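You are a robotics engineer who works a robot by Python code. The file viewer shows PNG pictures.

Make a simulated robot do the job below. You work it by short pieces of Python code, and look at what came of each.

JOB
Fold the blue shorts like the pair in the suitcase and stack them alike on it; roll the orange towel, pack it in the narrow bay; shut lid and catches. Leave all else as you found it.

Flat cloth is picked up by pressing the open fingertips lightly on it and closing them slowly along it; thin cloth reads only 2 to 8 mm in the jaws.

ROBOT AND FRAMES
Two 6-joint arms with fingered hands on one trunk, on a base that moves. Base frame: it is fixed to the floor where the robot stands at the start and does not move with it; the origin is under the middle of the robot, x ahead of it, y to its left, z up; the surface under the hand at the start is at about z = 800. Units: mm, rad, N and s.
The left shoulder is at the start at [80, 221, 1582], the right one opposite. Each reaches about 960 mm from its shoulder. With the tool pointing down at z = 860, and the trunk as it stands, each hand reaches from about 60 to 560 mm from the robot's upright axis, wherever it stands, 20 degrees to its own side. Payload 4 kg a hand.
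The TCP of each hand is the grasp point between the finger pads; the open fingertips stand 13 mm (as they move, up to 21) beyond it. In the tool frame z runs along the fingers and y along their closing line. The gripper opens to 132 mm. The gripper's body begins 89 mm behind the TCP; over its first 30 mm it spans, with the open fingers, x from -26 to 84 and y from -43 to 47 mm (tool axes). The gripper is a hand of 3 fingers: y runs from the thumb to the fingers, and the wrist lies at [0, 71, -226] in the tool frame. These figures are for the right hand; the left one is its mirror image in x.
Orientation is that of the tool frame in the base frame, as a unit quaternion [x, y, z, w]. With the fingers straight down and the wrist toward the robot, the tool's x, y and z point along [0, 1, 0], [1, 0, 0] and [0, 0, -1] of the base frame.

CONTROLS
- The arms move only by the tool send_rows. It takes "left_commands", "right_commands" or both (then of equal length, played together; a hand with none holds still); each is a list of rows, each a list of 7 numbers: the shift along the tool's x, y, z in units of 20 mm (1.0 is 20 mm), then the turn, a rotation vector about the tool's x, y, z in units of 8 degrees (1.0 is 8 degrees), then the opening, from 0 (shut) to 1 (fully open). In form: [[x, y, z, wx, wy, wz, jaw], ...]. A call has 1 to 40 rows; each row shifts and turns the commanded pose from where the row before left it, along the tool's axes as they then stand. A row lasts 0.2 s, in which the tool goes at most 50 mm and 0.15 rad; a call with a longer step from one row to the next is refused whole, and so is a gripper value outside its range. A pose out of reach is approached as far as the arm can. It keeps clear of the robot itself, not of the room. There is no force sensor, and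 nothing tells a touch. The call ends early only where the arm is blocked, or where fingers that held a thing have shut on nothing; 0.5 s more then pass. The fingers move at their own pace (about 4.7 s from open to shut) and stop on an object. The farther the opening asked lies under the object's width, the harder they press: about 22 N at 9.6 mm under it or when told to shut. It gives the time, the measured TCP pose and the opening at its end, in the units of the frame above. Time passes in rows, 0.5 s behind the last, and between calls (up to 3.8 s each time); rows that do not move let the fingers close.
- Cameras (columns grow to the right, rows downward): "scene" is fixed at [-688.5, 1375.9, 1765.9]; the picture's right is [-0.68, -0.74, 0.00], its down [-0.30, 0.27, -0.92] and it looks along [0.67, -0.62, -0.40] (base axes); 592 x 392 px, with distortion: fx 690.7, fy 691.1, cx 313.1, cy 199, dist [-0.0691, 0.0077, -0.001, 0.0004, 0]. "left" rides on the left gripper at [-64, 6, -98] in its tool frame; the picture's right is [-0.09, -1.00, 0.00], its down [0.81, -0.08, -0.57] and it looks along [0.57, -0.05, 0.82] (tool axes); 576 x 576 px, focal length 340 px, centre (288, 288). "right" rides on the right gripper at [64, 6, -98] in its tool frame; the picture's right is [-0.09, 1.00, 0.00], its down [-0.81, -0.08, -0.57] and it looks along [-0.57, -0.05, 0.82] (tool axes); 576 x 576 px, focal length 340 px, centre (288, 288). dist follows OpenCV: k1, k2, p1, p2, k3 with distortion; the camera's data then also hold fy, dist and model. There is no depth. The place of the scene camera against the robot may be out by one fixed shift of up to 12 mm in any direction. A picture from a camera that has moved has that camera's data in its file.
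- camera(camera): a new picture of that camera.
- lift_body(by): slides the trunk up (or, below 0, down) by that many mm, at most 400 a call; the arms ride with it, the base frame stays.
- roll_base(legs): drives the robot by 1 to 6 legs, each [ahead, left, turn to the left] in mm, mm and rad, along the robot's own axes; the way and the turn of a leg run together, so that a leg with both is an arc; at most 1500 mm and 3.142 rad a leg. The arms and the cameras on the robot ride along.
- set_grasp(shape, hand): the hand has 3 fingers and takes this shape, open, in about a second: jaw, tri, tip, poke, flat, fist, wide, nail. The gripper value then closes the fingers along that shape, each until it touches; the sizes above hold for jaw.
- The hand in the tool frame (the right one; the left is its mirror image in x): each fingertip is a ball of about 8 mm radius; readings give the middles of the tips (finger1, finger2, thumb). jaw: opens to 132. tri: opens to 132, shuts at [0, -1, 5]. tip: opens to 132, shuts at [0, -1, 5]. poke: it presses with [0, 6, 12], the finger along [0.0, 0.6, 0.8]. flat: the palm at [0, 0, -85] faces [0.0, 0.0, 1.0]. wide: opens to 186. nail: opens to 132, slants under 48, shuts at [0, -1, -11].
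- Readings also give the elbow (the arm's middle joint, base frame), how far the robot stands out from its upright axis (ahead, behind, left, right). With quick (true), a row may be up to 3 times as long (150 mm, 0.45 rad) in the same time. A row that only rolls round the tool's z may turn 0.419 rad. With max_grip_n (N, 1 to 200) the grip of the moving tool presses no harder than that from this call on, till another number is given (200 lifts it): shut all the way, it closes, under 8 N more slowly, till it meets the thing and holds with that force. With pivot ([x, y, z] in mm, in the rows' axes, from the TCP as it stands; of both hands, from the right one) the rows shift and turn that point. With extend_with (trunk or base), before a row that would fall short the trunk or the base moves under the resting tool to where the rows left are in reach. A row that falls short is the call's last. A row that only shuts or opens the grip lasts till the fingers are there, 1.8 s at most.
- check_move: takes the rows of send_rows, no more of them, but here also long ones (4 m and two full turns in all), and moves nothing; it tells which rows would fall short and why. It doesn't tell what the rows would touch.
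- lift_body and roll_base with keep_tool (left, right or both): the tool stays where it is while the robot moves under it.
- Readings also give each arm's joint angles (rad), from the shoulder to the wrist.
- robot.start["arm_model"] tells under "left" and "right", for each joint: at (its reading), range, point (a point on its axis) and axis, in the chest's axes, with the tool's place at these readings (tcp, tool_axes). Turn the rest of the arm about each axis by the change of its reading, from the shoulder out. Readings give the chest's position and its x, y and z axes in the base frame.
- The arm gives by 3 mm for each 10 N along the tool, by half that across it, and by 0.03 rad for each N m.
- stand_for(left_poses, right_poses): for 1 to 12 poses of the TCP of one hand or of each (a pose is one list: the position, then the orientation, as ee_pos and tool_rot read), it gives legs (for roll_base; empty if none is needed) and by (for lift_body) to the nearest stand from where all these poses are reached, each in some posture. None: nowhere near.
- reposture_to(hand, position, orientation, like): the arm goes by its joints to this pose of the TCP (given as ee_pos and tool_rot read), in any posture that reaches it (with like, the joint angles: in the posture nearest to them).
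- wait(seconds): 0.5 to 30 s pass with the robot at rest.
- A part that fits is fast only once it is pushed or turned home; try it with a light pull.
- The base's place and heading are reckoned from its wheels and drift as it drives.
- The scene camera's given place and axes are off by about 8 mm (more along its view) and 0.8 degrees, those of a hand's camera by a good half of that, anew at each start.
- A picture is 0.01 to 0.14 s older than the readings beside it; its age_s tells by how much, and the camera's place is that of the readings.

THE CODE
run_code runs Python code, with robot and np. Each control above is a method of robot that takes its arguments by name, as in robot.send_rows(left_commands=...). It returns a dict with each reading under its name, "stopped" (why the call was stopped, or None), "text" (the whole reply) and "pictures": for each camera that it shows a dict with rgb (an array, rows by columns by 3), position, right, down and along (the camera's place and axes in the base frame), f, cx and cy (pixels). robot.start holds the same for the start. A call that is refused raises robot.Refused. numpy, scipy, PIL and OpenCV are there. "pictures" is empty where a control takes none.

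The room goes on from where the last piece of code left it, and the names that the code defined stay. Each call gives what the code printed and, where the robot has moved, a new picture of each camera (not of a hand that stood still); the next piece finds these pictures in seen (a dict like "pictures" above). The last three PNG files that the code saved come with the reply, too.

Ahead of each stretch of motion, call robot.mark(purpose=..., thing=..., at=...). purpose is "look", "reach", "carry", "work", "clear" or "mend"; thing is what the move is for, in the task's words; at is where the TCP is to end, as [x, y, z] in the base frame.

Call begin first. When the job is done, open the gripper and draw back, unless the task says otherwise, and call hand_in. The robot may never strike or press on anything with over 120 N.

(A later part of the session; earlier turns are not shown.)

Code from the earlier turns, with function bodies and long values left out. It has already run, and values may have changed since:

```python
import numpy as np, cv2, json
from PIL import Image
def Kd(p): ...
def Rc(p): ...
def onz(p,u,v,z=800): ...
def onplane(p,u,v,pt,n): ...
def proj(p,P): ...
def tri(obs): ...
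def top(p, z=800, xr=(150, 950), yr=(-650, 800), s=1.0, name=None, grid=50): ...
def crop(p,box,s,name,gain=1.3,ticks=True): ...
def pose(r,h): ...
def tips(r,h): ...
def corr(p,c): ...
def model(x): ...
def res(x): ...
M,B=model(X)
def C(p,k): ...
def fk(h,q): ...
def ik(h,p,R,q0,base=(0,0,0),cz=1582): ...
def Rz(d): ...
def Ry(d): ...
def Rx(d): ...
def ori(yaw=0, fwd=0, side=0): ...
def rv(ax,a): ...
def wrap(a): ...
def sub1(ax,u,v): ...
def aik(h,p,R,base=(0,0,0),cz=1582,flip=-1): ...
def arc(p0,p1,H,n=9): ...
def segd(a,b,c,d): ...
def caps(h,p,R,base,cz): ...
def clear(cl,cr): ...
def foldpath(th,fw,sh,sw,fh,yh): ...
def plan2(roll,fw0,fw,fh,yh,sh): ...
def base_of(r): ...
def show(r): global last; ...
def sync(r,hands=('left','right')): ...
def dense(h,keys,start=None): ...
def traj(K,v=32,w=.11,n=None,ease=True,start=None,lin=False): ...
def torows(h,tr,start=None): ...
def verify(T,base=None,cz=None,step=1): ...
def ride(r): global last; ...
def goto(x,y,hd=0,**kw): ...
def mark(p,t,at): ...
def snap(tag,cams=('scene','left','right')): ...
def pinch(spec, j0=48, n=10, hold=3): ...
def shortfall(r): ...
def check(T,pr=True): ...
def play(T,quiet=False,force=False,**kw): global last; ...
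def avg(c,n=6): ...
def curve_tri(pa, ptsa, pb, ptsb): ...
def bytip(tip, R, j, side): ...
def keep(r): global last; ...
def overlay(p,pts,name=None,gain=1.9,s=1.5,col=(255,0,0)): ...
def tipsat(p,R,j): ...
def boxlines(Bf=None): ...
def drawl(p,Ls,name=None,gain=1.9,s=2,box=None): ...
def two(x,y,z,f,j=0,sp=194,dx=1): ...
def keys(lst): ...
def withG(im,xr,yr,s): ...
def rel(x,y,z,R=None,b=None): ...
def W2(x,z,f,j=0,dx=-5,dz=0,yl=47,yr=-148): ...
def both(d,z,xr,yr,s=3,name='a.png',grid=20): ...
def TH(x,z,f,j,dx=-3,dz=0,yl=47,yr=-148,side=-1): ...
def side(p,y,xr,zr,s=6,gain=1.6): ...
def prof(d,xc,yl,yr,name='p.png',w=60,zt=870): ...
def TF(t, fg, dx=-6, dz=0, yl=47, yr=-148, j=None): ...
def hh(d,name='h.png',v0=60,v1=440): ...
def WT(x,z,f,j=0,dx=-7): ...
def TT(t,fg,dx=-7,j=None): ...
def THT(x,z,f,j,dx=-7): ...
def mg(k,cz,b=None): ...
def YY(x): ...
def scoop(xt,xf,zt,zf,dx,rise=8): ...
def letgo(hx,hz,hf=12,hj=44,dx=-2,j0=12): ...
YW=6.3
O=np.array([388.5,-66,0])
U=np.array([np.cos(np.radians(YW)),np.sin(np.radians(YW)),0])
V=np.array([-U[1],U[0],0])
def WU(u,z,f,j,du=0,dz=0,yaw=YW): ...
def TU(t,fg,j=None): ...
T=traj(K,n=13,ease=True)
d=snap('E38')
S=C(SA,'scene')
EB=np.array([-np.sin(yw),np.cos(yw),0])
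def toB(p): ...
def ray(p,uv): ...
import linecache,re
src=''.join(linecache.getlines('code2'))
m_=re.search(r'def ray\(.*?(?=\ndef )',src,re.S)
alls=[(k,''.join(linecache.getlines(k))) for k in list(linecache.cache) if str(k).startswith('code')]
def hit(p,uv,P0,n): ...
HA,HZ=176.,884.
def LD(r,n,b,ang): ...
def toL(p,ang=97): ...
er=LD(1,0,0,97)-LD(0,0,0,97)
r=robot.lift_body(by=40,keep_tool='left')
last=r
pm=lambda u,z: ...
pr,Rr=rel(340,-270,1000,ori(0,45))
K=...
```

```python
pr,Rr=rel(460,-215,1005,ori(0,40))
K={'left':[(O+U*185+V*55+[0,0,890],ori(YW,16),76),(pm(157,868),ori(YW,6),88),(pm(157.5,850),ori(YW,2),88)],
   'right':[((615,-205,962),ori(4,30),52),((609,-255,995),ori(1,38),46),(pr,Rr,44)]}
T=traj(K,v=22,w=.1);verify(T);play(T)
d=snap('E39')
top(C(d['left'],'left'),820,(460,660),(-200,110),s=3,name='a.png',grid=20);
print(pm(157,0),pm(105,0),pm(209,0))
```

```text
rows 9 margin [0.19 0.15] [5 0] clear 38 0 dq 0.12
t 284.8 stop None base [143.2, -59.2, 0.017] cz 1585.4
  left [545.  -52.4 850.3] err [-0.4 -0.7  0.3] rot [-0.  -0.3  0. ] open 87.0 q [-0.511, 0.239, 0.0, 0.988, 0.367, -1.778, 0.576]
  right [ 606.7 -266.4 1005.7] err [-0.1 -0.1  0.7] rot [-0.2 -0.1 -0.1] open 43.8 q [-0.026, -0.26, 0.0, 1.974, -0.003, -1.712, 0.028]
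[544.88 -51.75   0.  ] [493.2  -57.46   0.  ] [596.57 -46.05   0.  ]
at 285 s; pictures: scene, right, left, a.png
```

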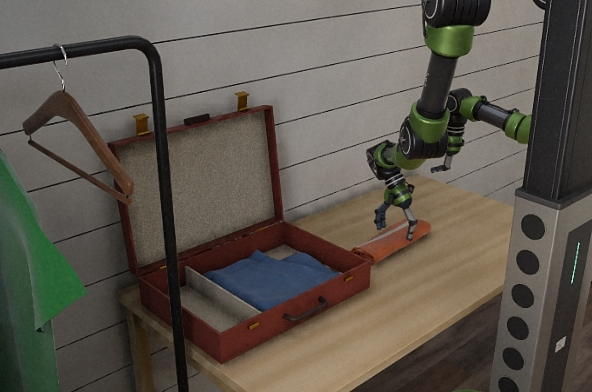

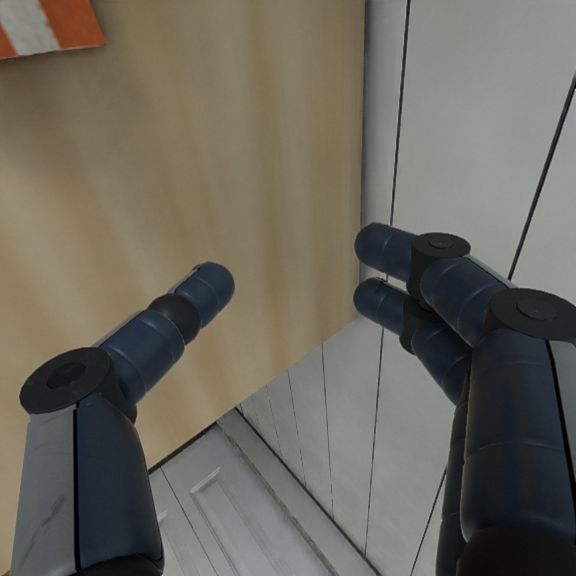

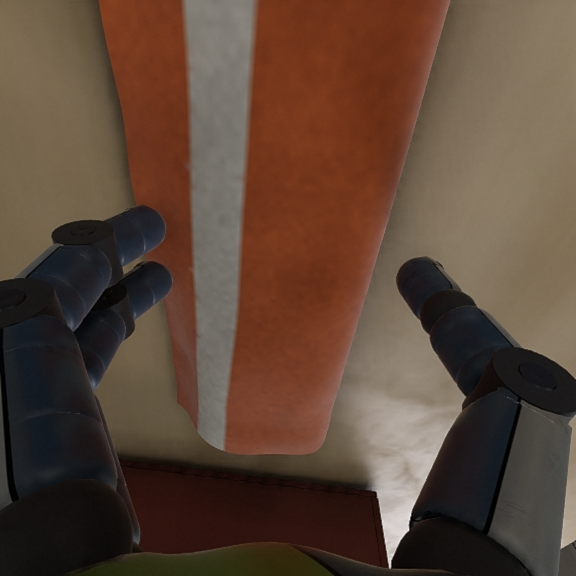

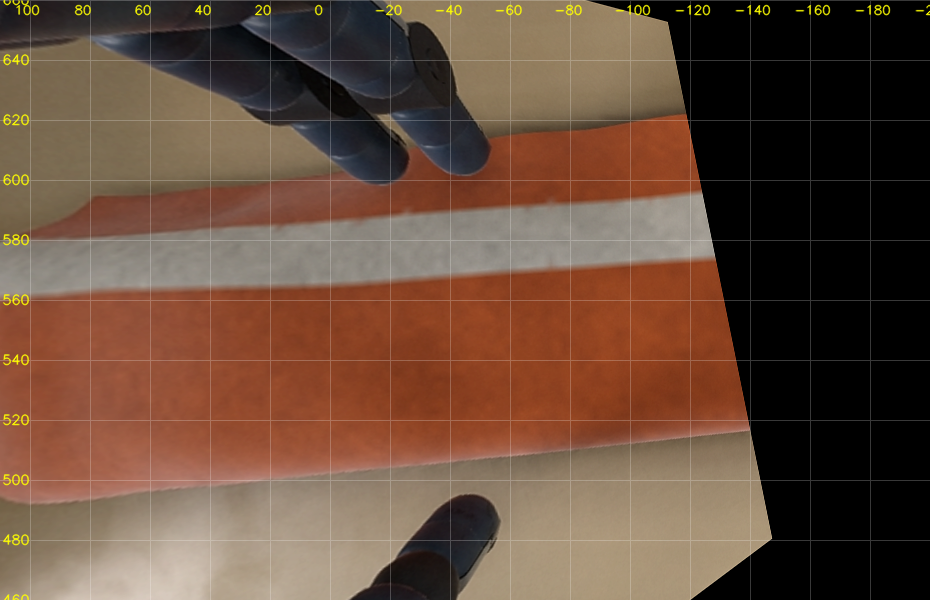

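```python
K={'left':[(pm(161,836),ori(YW,0),88),(pm(161,821),ori(YW,0),88)]}
T=traj(K,v=12,w=.1)
T2=traj({'left':[(pm(160,821),ori(YW,0),30)]},n=11,ease=False,start={'left':T['left'][-1]})
T['left']+=T2['left'];verify(T);play(T)
d=snap('E40',('scene','left'))
crop(avg('scene'),(330,190,450,280),9,'s.png');
```

```text
rows 15 margin [0.17 0.29] [3 0] clear 101 0 dq 0.11
t 290.4 stop None base [143.3, -59.2, 0.017] cz 1585.4
  left [547.8 -52.3 822.4] err [-0.1 -0.9  1.4] rot [-0.1 -0.1 -0.1] open 27.3 q [-0.499, 0.344, 0.0, 0.73, 0.368, -1.672, 0.513]
  right [ 606.7 -266.4 1005.8] err [-0.1 -0.1  0.8] rot [-0.2 -0.1 -0.1] open 43.8 q [-0.028, -0.26, 0.0, 1.974, -0.003, -1.71, 0.03]
at 290 s; pictures: scene, left, s.png
```

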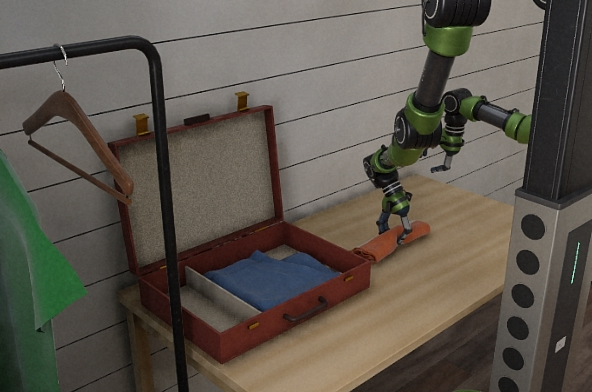

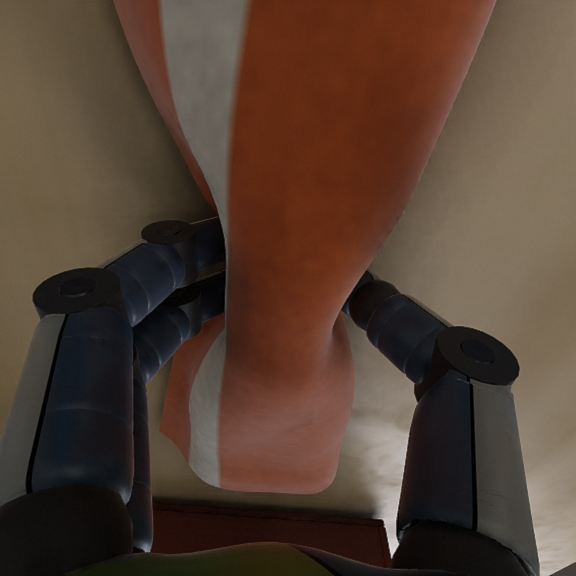

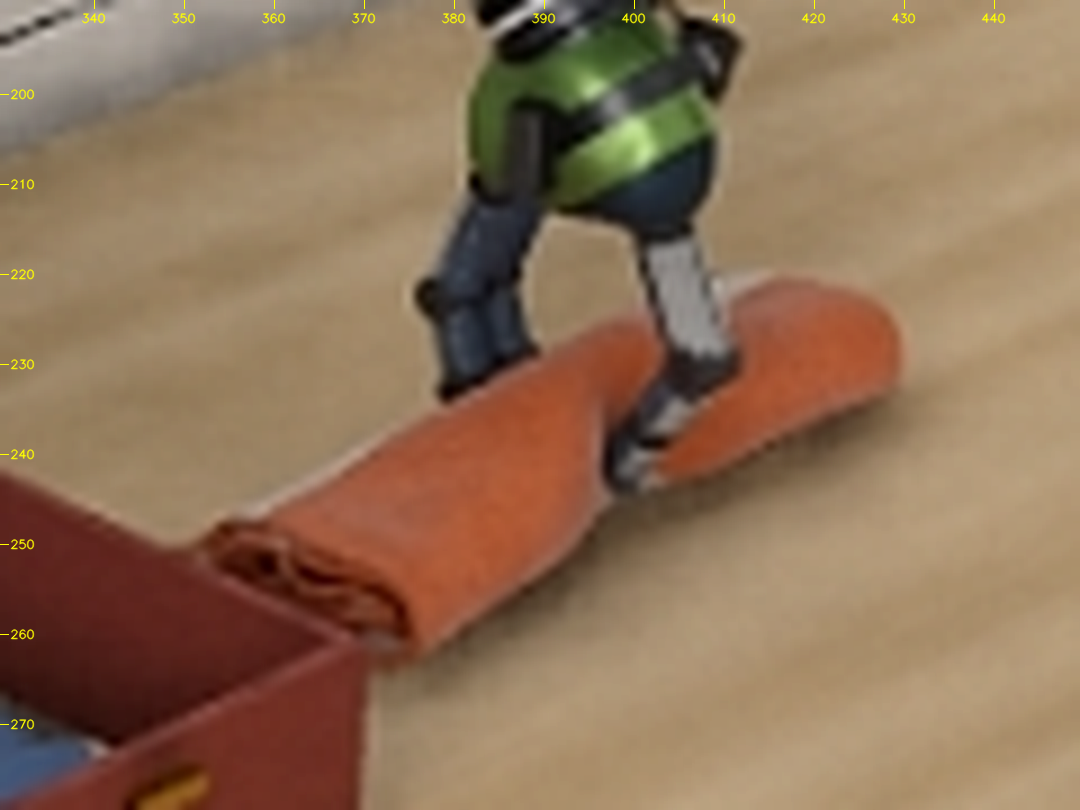

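```python
pl,Rl=rel(440,150,955,ori(-90,0))
mark('carry','orange towel',B(-3,176,835))
K={'left':[(pm(160,865),ori(YW-3,0),24),((556,-40,925),ori(-28,0),24),((570,20,953),ori(-62,0),24),(pl,Rl,24)]}
T=traj(K,v=22,w=.125);verify(T);play(T)
d=snap('E41',('scene','left'))
crop(avg('scene'),(280,140,460,290),6,'s.png');
```

```text
rows 17 margin [-0.18  0.29] [9 0] clear 76 6 dq 0.16
CHECK: left hand would fall short: row 5, 6, 7, 8, 9, 10, 11, 12, 13, 14, 15, 16, 17 (row 5: joint 5 at its end (1 is at the shoulder); short by 5.0 mm and 0.035 rad; another posture of the arm reaches the last pose; with extend_with the robot looks for a place from which the rows are in reach)
Traceback (most recent call last):
  File "code139", line 4, in <module>
    T=traj(K,v=22,w=.125);verify(T);play(T)
                                    ~~~~^^^
  File "code26", line 14, in play
    if not force and not check(Ti): raise RuntimeError('not played')
                                    ^^^^^^^^^^^^^^^^^^^^^^^^^^^^^^^^
RuntimeError: not played
at 290 s; pictures: scene
```

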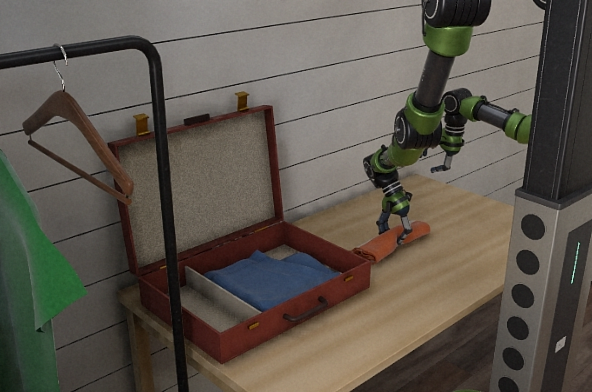

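```python
b,cz=base_of(last)
for (x,y) in ((548,-52),(570,20),(580,100),(580,160)):
    print((x,y))
    for z in (865,895,925,955):
        print('  ',z,[(yaw,round(float(aik('left',(x,y,z),ori(yaw,0),b,cz)[1]),2)) for yaw in (6,-20,-45,-70,-90)])
```

```text
(548, -52)
   865 [(6, 0.16), (-20, 0.09), (-45, 0.08), (-70, 0.15), (-90, 0.25)]
   895 [(6, 0.06), (-20, -0.03), (-45, -0.03), (-70, 0.05), (-90, 0.16)]
   925 [(6, -0.03), (-20, -0.13), (-45, -0.13), (-70, -0.04), (-90, 0.08)]
   955 [(6, -0.12), (-20, -0.22), (-45, -0.22), (-70, -0.13), (-90, 0.0)]
(570, 20)
   865 [(6, 0.1), (-20, 0.05), (-45, 0.08), (-70, 0.18), (-90, 0.32)]
   895 [(6, -0.0), (-20, -0.06), (-45, -0.02), (-70, 0.09), (-90, 0.23)]
   925 [(6, -0.1), (-20, -0.16), (-45, -0.12), (-70, 0.01), (-90, 0.16)]
   955 [(6, -0.19), (-20, -0.25), (-45, -0.21), (-70, -0.08), (-90, 0.08)]
(580, 100)
   865 [(6, 0.05), (-20, 0.04), (-45, 0.11), (-70, 0.25), (-90, 0.41)]
   895 [(6, -0.05), (-20, -0.06), (-45, 0.01), (-70, 0.16), (-90, 0.33)]
   925 [(6, -0.15), (-20, -0.16), (-45, -0.08), (-70, 0.08), (-90, 0.26)]
   955 [(6, -0.24), (-20, -0.25), (-45, -0.16), (-70, 0.01), (-90, 0.19)]
(580, 160)
   865 [(6, 0.03), (-20, 0.05), (-45, 0.15), (-70, 0.31), (-90, 0.49)]
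   895 [(6, -0.07), (-20, -0.05), (-45, 0.06), (-70, 0.23), (-90, 0.42)]
   925 [(6, -0.17), (-20, -0.14), (-45, -0.03), (-70, 0.16), (-90, 0.35)]
   955 [(6, -0.26), (-20, -0.23), (-45, -0.11), (-70, 0.09), (-90, 0.28)]
at 290 s; pictures: none, as the robot has not moved
```

```python
K={'left':[((548,-52,858),ori(0,0),24),((549,-50,870),ori(-42,0),24),((556,-28,898),ori(-74,0),24),((569,25,938),ori(-88,0),24),(pl,Rl,24)]}
T=traj(K,v=22,w=.125);verify(T);play(T)
d=snap('E41',('scene','left'))
crop(avg('scene'),(280,140,460,290),6,'s.png');
```

```text
rows 21 margin [0.05 0.29] [10  0] clear 38 10 dq 0.13
t 295.2 stop None base [143.2, -59.2, 0.017] cz 1585.3
  left [580.2  97.7 955.4] err [-0.5 -0.6  0.4] rot [-0.3 -0.2  0.1] open 22.5 q [-0.377, 0.002, 0.0, 1.597, -0.663, -1.827, -1.29]
  right [ 606.9 -266.  1005.8] err [0.1 0.3 0.8] rot [-0.2 -0.1 -0.1] open 43.8 q [-0.028, -0.258, 0.0, 1.972, -0.003, -1.712, 0.03]
at 296 s; pictures: scene, left, s.png
```

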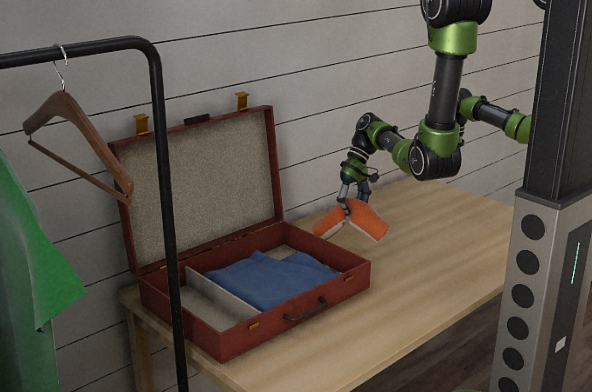

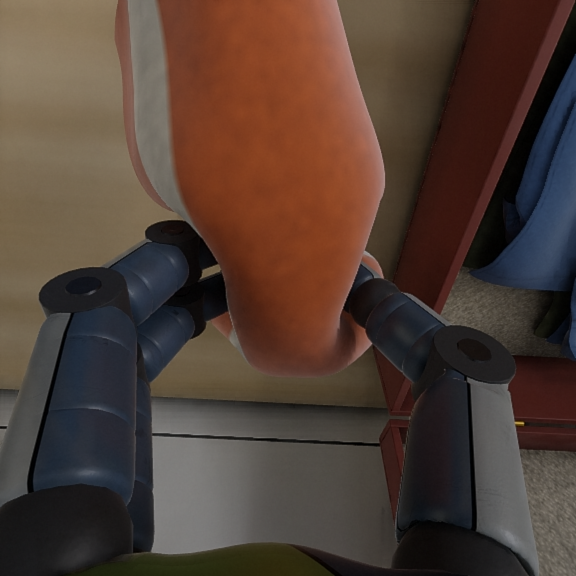

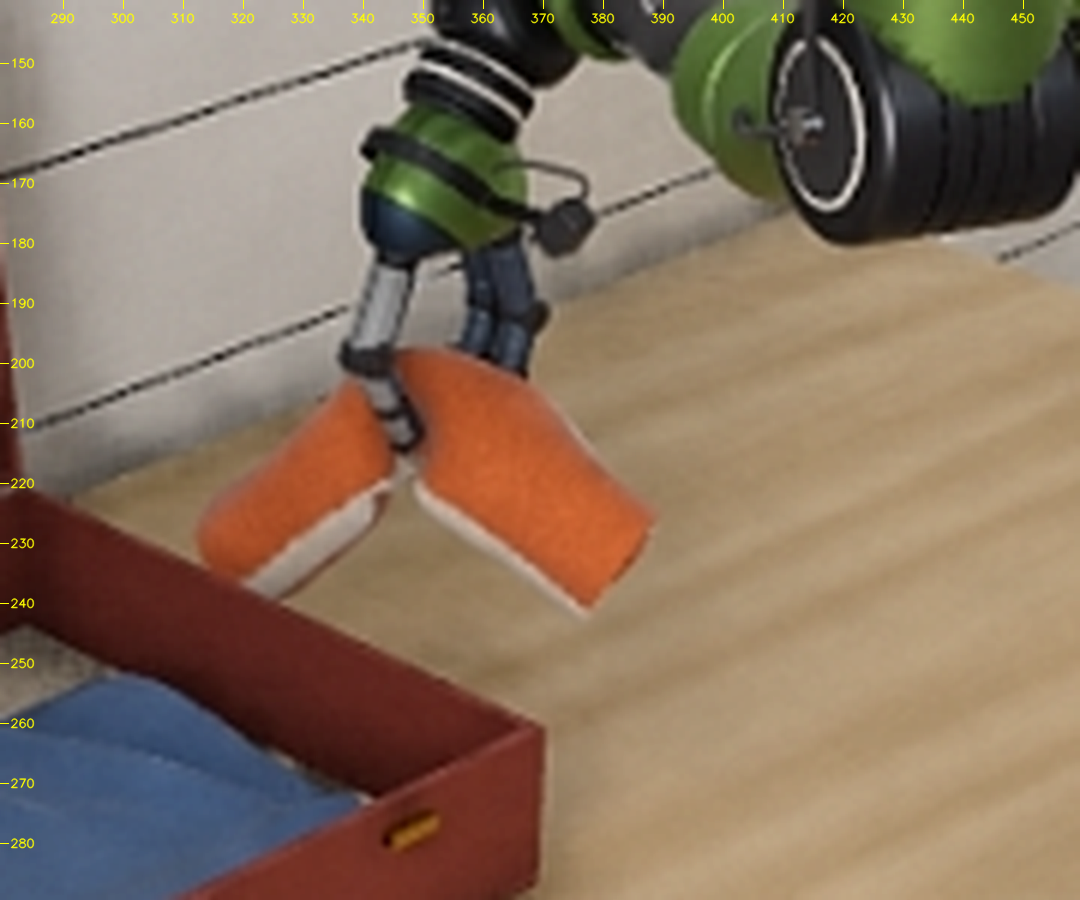

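```python
S=C(avg('scene'),'scene')
pt=pose(last,'left')[0];print(proj(S,pt[None]),tips(last,'left'))
Image.fromarray(side(S,pt[1]+10-12,(420,760),(800,1030),s=3.2,gain=1.4)).save('p.png')
```

```text
[[348.62 208.99]] [[568.69  77.35 949.17]
 [593.28  77.9  950.67]
 [580.25 118.07 949.98]]
at 298 s; pictures: p.png
```

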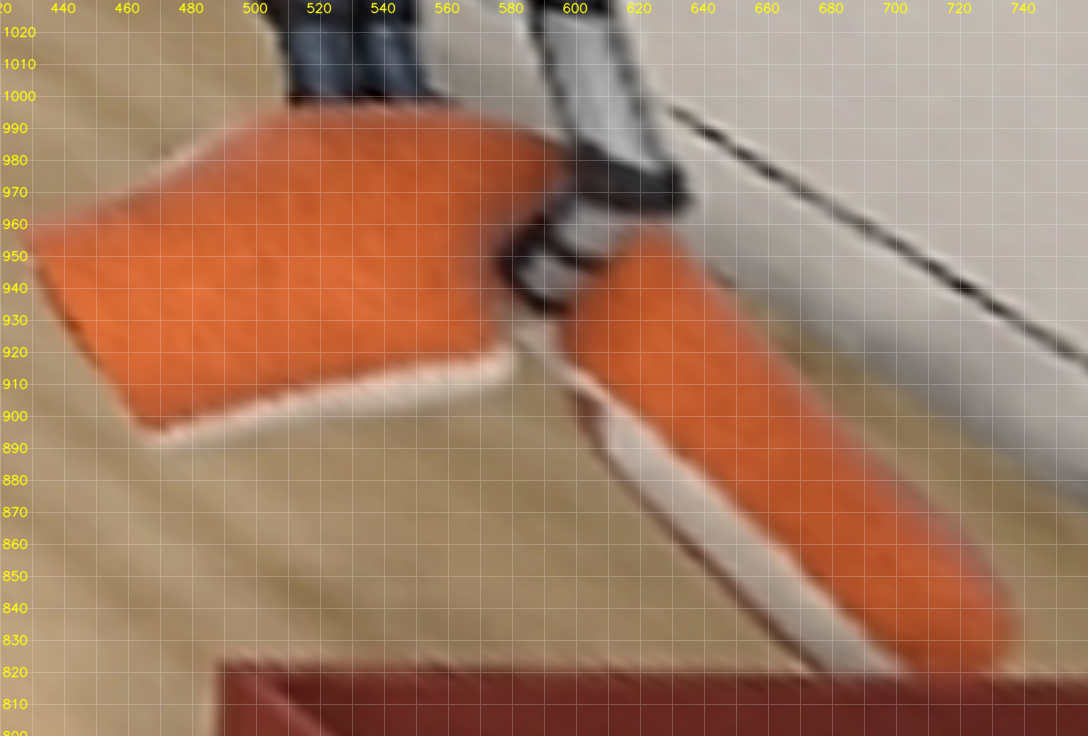

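```python
pl,Rl=rel(440,215,1052,ori(-90,10))
K={'left':[((580,108,1010),ori(-89,6),24),(pl,Rl,24)]}
T=traj(K,v=22,w=.1);verify(T);play(T)
d=snap('E42',('scene','left'))
S=C(avg('scene'),'scene');pt=pose(last,'left')[0]
Image.fromarray(side(S,pt[1]-2,(400,780),(850,1130),s=2.8,gain=1.4)).save('p.png')
```

```text
rows 8 margin [0.13 0.29] [3 0] clear 181 0 dq 0.08
t 300.4 stop None base [143.2, -59.2, 0.017] cz 1585.3
  left [ 578.7  162.9 1051.9] err [-0.8 -0.3 -0.1] rot [-0.2 -0.1 -0.1] open 22.5 q [-0.236, -0.136, 0.0, 2.011, -0.74, -1.815, -1.48]
  right [ 606.8 -265.8 1005.8] err [0.  0.5 0.8] rot [-0.2 -0.1 -0.2] open 43.8 q [-0.028, -0.258, 0.0, 1.972, -0.003, -1.712, 0.03]
at 301 s; pictures: scene, left, p.png
```

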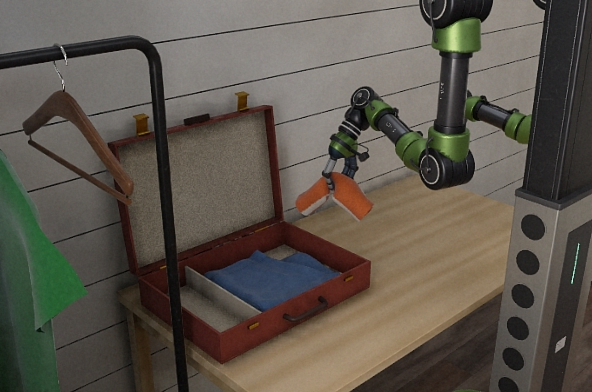

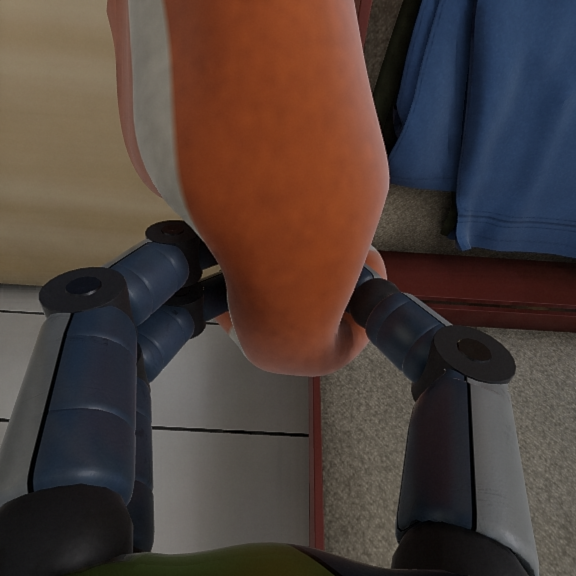

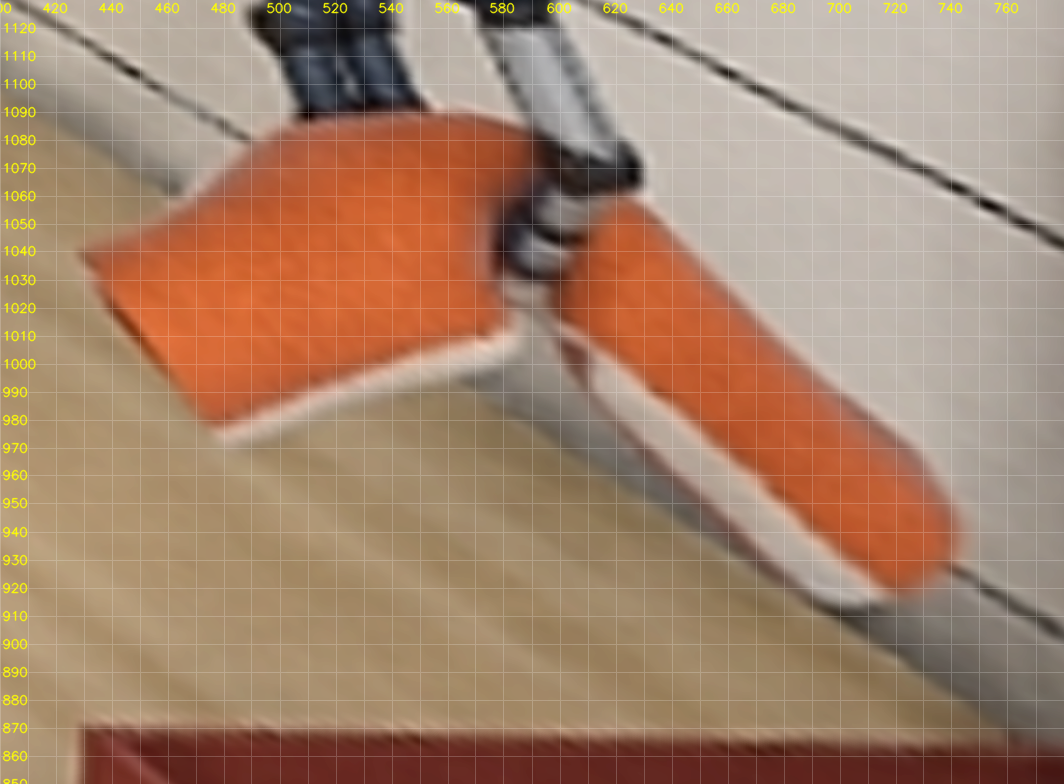

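```python
r=goto(50,370,0.02);sync(last)
d=snap('E43')
Lc=C(d['left'],'left')
a=top(Lc,884,(380,780),(470,740),s=2.4,grid=20);b_=top(Lc,809,(380,780),(470,740),s=2.4,grid=20)
Image.fromarray(np.hstack([a,b_])).save('a.png')
print([B(x_,y_,0).round()[:2] for x_ in (-167,167) for y_ in (M['yd']+2,M['hy']-8)])
```

```text
t 307.4 stop None base [52.8, 375.6, 0.019] cz 1585.3
  left [ 487.3  599.  1052.2] err [-1.3  0.1  0.2] rot [-0.1 -0.2  0.1] open 22.5 q [-0.236, -0.136, 0.0, 2.011, -0.742, -1.815, -1.48]
  right [ 516.6  170.  1005.6] err [-0.2  0.6  0.6] rot [-0.1 -0.1 -0.1] open 43.8 q [-0.028, -0.257, 0.0, 1.972, -0.003, -1.712, 0.03]
[array([411., 543.]), array([408., 670.]), array([745., 552.]), array([742., 679.])]
at 308 s; pictures: scene, right, left, a.png
```

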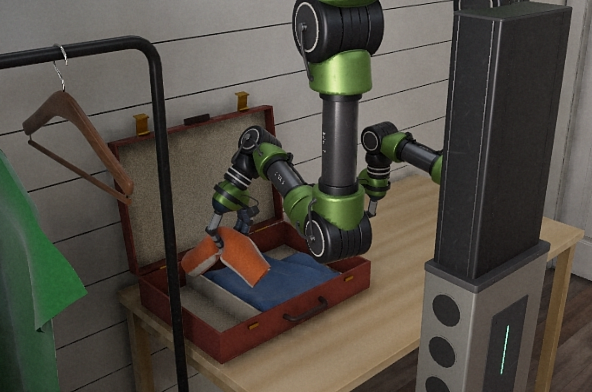

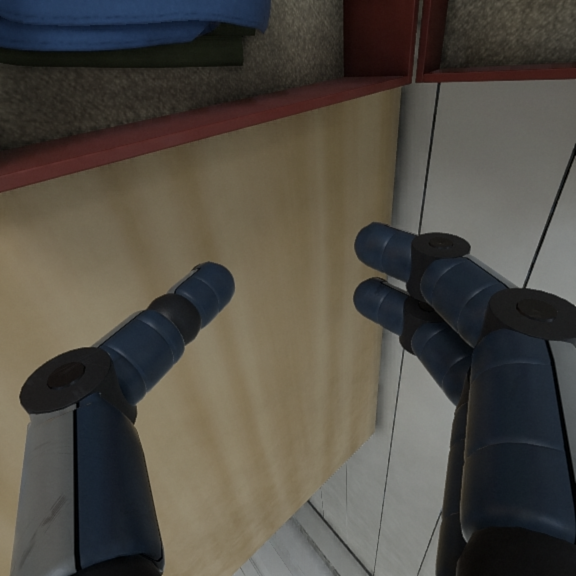

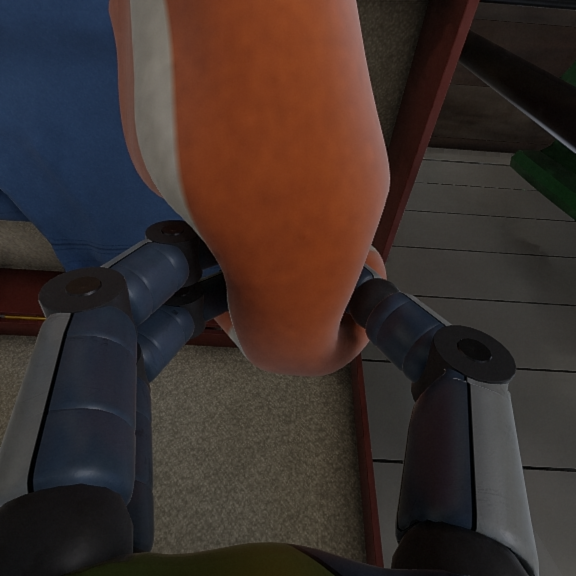

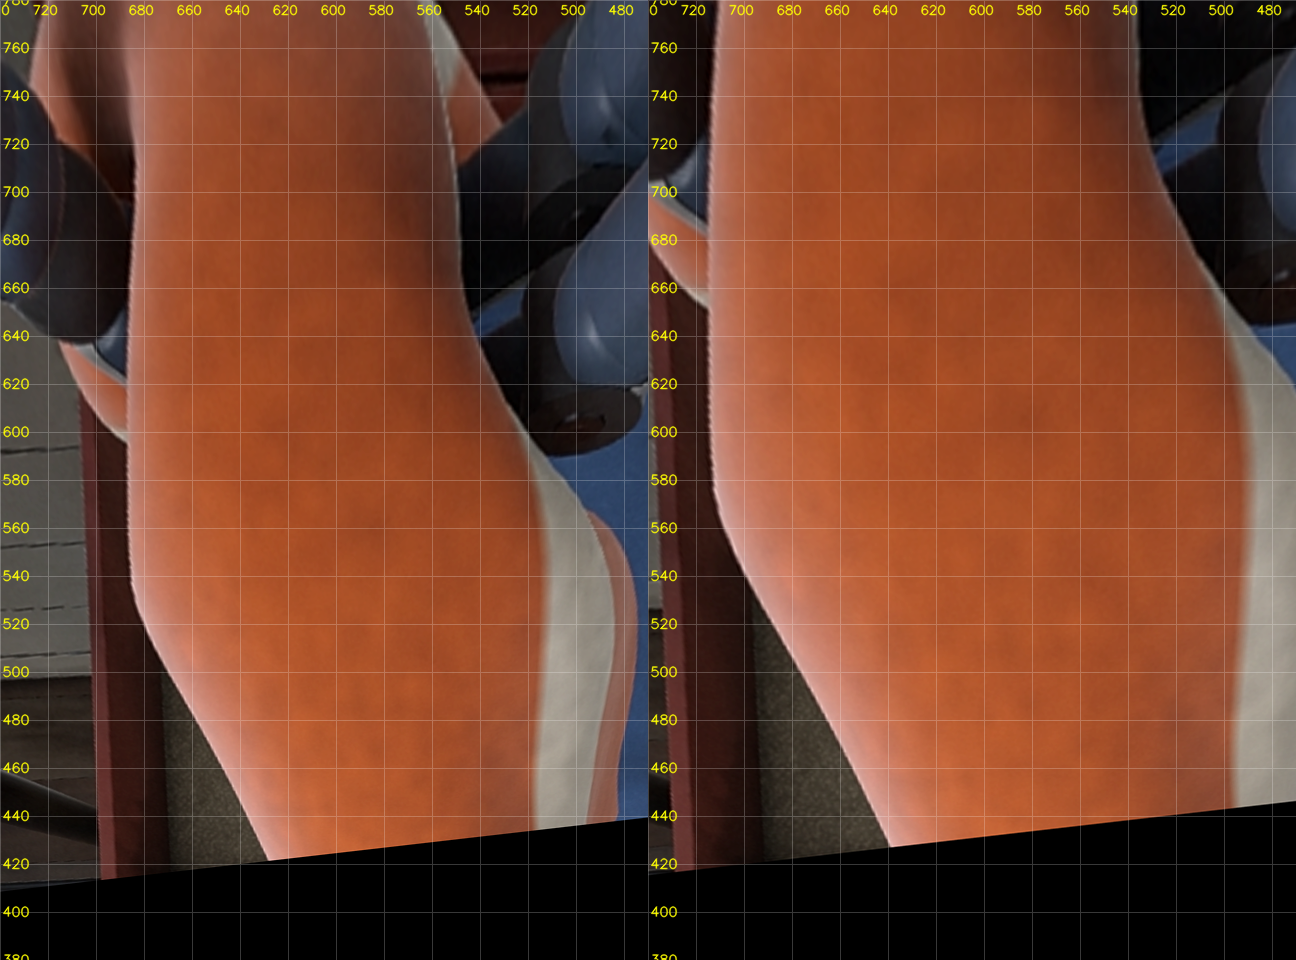

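```python
LA=avg('left');RA=avg('right')
Image.fromarray(np.vstack([crop(RA,(0,0,576,210),3,None,2.2)])).save('h.png')
Image.fromarray(np.hstack([crop(LA,(330,0,500,290),3,None,2.4),crop(LA,(310,286,480,576),3,None,2.4),crop(LA,(0,170,240,460),3,None,2.4)])).save('h2.png')
```

```text
at 308 s; pictures: h.png, h2.png
```

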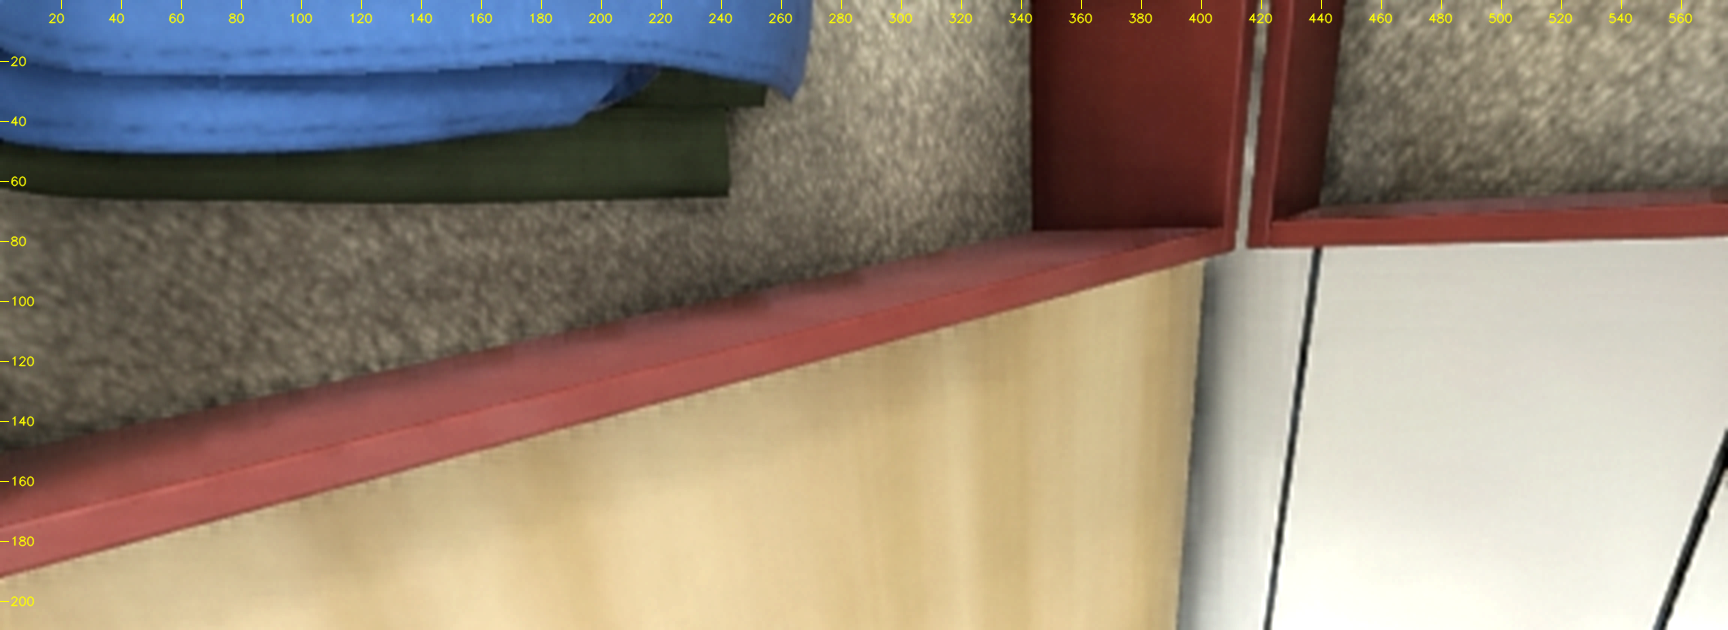

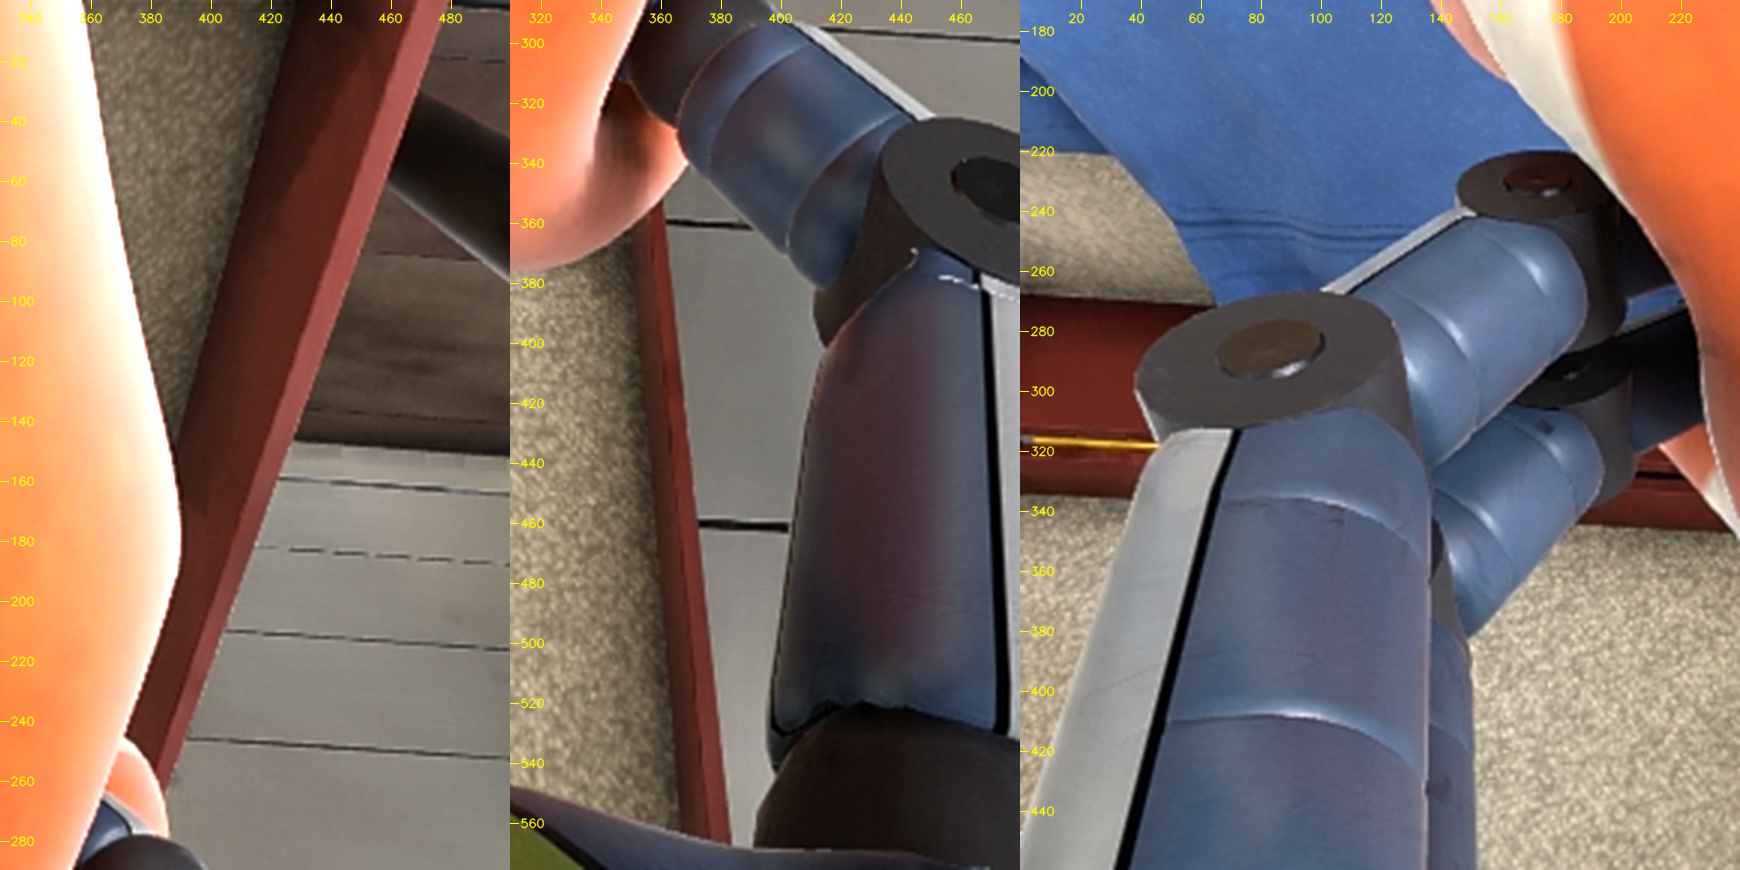

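```python
from scipy.optimize import least_squares
Lc,Rc_=C(LA,'left'),C(RA,'right');M0=dict(M)
def mkB(cx,cy,yaw):
    c,s=np.cos(np.radians(yaw)),np.sin(np.radians(yaw))
    return lambda a,b,z:np.array([cx+c*a-s*b,cy+s*a+c*b,z])
def lres(p,A,Bp,pts):
    out=[]
    for u,v in pts:
        o,r=ray(p,u,v);dl=(Bp-A)/np.linalg.norm(Bp-A);n=np.cross(dl,A-o);n/=np.linalg.norm(n);out.append(340*(r@n))
    return out
def res(x):
    Bf=mkB(*x[:3]);hx,hy,zt,zf=M['hx'],x[3],M['zt'],M['zf'];t=np.radians(x[4]);ha,hz=x[5],x[6]
    Lf=lambda r,n,b:Bf(ha-r*np.cos(t)+n*np.sin(t),b,hz+r*np.sin(t)+n*np.cos(t))
    R_=[]
    R_+=lres(Rc_,Bf(-hx,-hy,zt),Bf(hx,-hy,zt),[(0,191),(200,137.5),(411,82.5)])
    R_+=lres(Rc_,Bf(-hx,-hy+7,zf),Bf(hx,-hy+7,zf),[(0,150),(344,76.5)])
    R_+=lres(Rc_,Bf(hx-7,-hy,zf),Bf(hx-7,hy,zf),[(343.5,5),(344,76)])
    R_+=lres(Rc_,Bf(hx,-hy,zt),Bf(hx,hy,zt),[(415.5,5),(411,82)])
    R_+=lres(Rc_,Lf(0,0,-hy),Lf(350,0,-hy),[(416,82),(575,78)])
    R_+=lres(Rc_,Lf(0,0,-hy),Lf(0,0,hy),[(420,5),(416,82)])
    R_+=lres(Lc,Bf(-hx,hy,zt),Bf(hx,hy,zt),[(479,1),(440,102),(385.5,258)])
    R_+=lres(Lc,Bf(-hx,hy-7,zf),Bf(hx,hy-7,zf),[(425,1),(390,135)])
    R_+=lres(Lc,Lf(0,0,hy),Lf(350,0,hy),[(360,353),(383,565)])
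    R_+=lres(Lc,Bf(hx+1,-hy,zt+1),Bf(hx+1,hy,zt+1),[(5,316),(44,318.5)])
    R_+=lres(Lc,Bf(hx-7,-hy,zf),Bf(hx-7,hy,zf),[(1,268),(60,271.5)])
    return R_+[(x[4]-97)*.5,(x[5]-178)*.3,(x[6]-887)*.3]
s=least_squares(res,[581,456,2,248,97,178,887]);print(s.x.round(2),np.round(s.fun,1))
Bn=mkB(*s.x[:3])
Image.fromarray(np.hstack([drawl(Lc,boxlines(Bn),s=1.5),drawl(Rc_,boxlines(Bn),s=1.5)])).save('h.png')
```

```text
[578.38 452.41   2.45 251.69  95.57 174.21 887.96] [ 0.8  0.6 -0.8 -0.  -1.4 -1.9 -1.7  1.2 -0.5 -0.3 -0.1  1.2 -1.2  0.9 -1.   0.1 -1.4  0.1  1.2  0.3  1.2  1.1  0.4  0.8 -0.7 -1.1  0.3]
at 308 s; pictures: h.png
```

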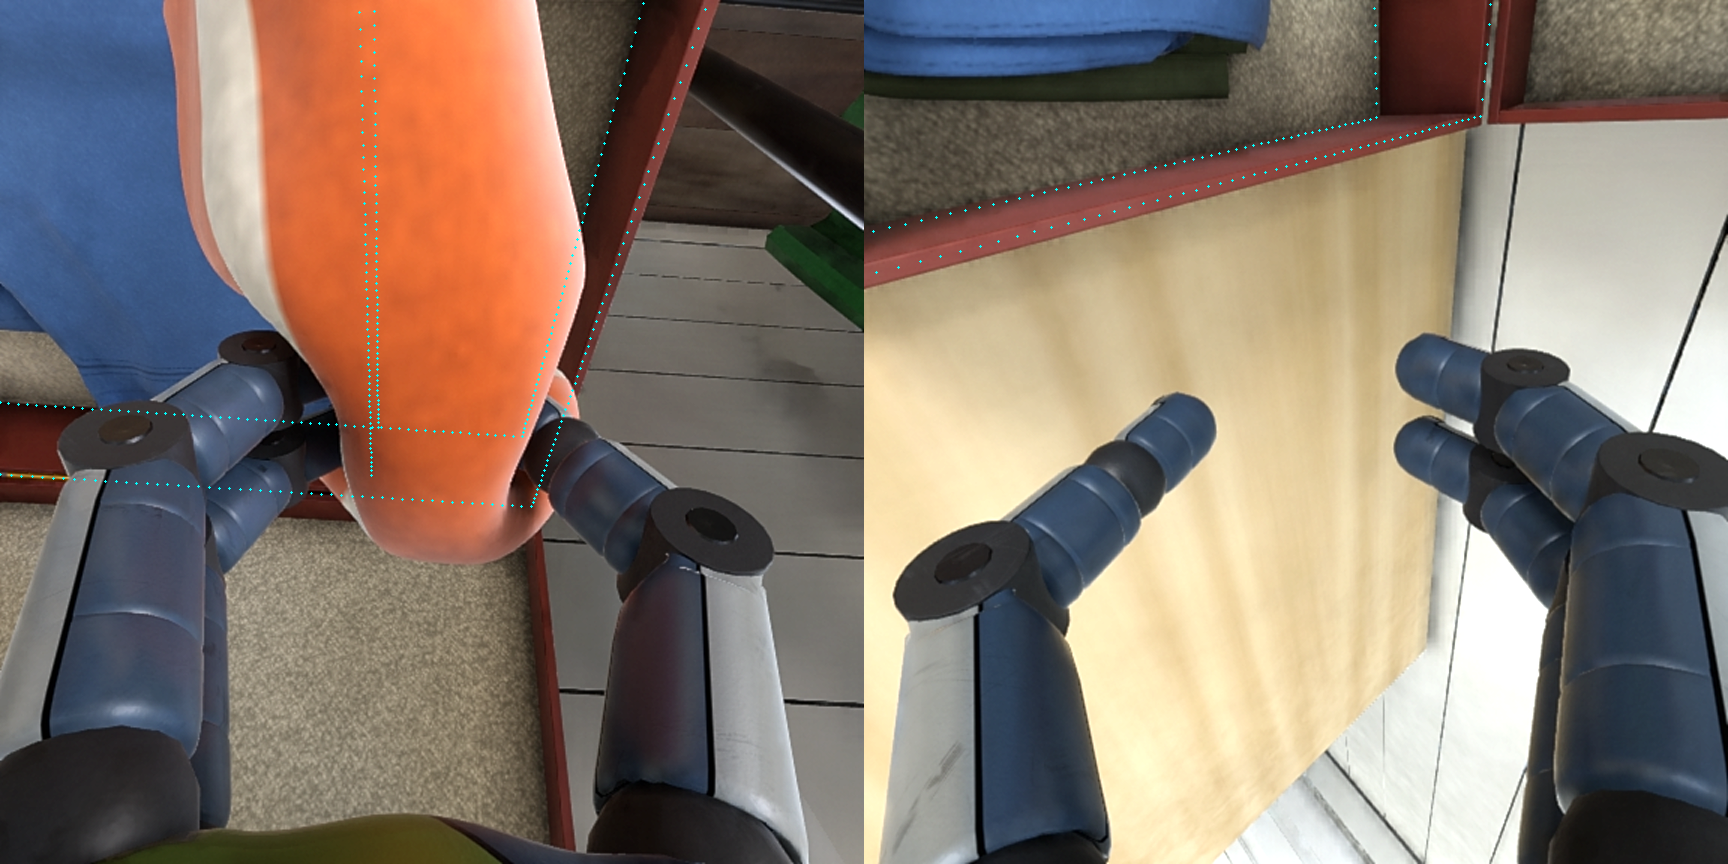

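```python
Bold=B;B=Bn;M.update(cx=s.x[0],cy=s.x[1],yaw=s.x[2],hy=s.x[3])
yw=np.radians(M['yaw']);EA=np.array([np.cos(yw),np.sin(yw),0]);EB=np.array([-np.sin(yw),np.cos(yw),0])
mark('carry','orange towel',B(0,183,833))
K={'left':[(B(-20,176,1035),ori(-91,9),24),(B(24,183,995),ori(-91,6),24),(B(30,183,945),ori(-91,5),24)]}
T=traj(K,v=22,w=.1);verify(T);play(T)
d=snap('E44',('scene','left'))
crop(avg('scene'),(130,190,310,370),6,'s.png',1.6);
```

```text
rows 10 margin [0.2  0.29] [0 0] clear 265 0 dq 0.11
t 310.4 stop None base [52.9, 375.5, 0.019] cz 1585.3
  left [600.3 637.1 944.8] err [-0.2  0.6 -0.2] rot [-0.  -0.   0.1] open 22.5 q [-0.089, 0.19, 0.0, 1.333, -0.703, -1.501, -1.443]
  right [ 516.2  170.5 1005.8] err [-0.4  0.5  0.2] rot [-0.2  0.   0. ] open 43.8 q [-0.028, -0.26, 0.0, 1.974, -0.003, -1.71, 0.03]
at 311 s; pictures: scene, left, s.png
```

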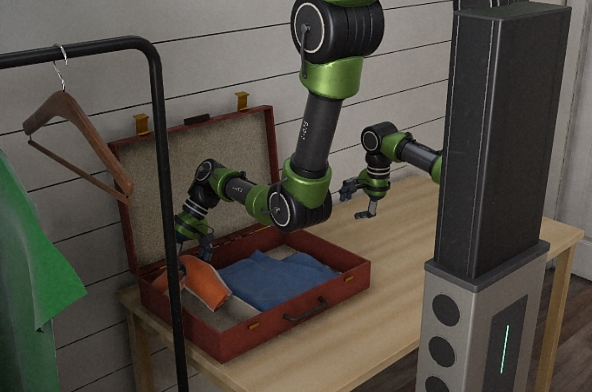

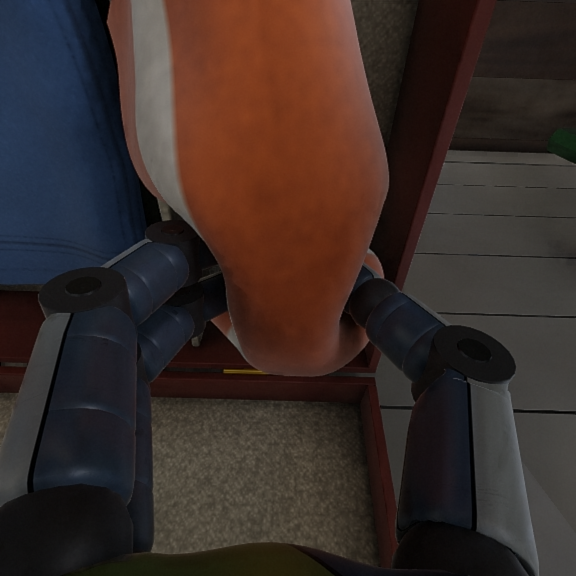

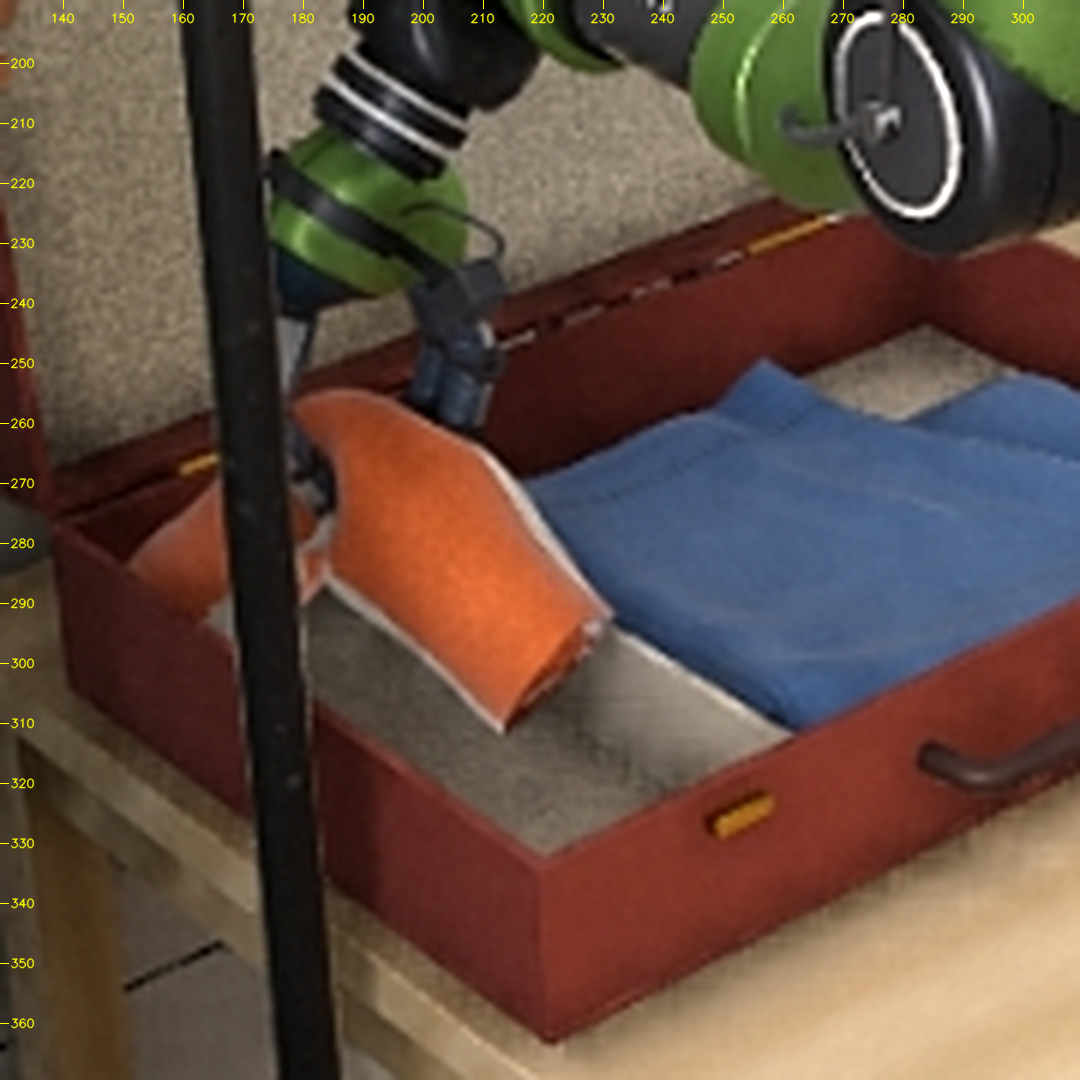

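```python
K={'left':[(B(14,186,915),ori(-91,4),24),(B(2,185,882),ori(-90,2),24)]}
T=traj(K,v=14,w=.1);verify(T);play(T)
d=snap('E45',('scene','left'))
crop(avg('scene'),(130,190,310,370),6,'s.png',1.6);
```

```text
rows 7 margin [0.51 0.29] [0 0] clear 270 6 dq 0.04
t 312.8 stop None base [52.9, 375.5, 0.019] cz 1585.4
  left [572.3 637.8 882.3] err [-0.2  0.5  0.3] rot [ 0.   0.1 -0. ] open 22.5 q [-0.091, 0.194, 0.0, 1.143, -0.709, -1.41, -1.342]
  right [ 516.2  170.5 1005.8] err [-0.4  0.5  0.2] rot [-0.   0.   0.1] open 43.8 q [-0.028, -0.26, 0.0, 1.974, -0.003, -1.71, 0.03]
at 313 s; pictures: scene, left, s.png
```

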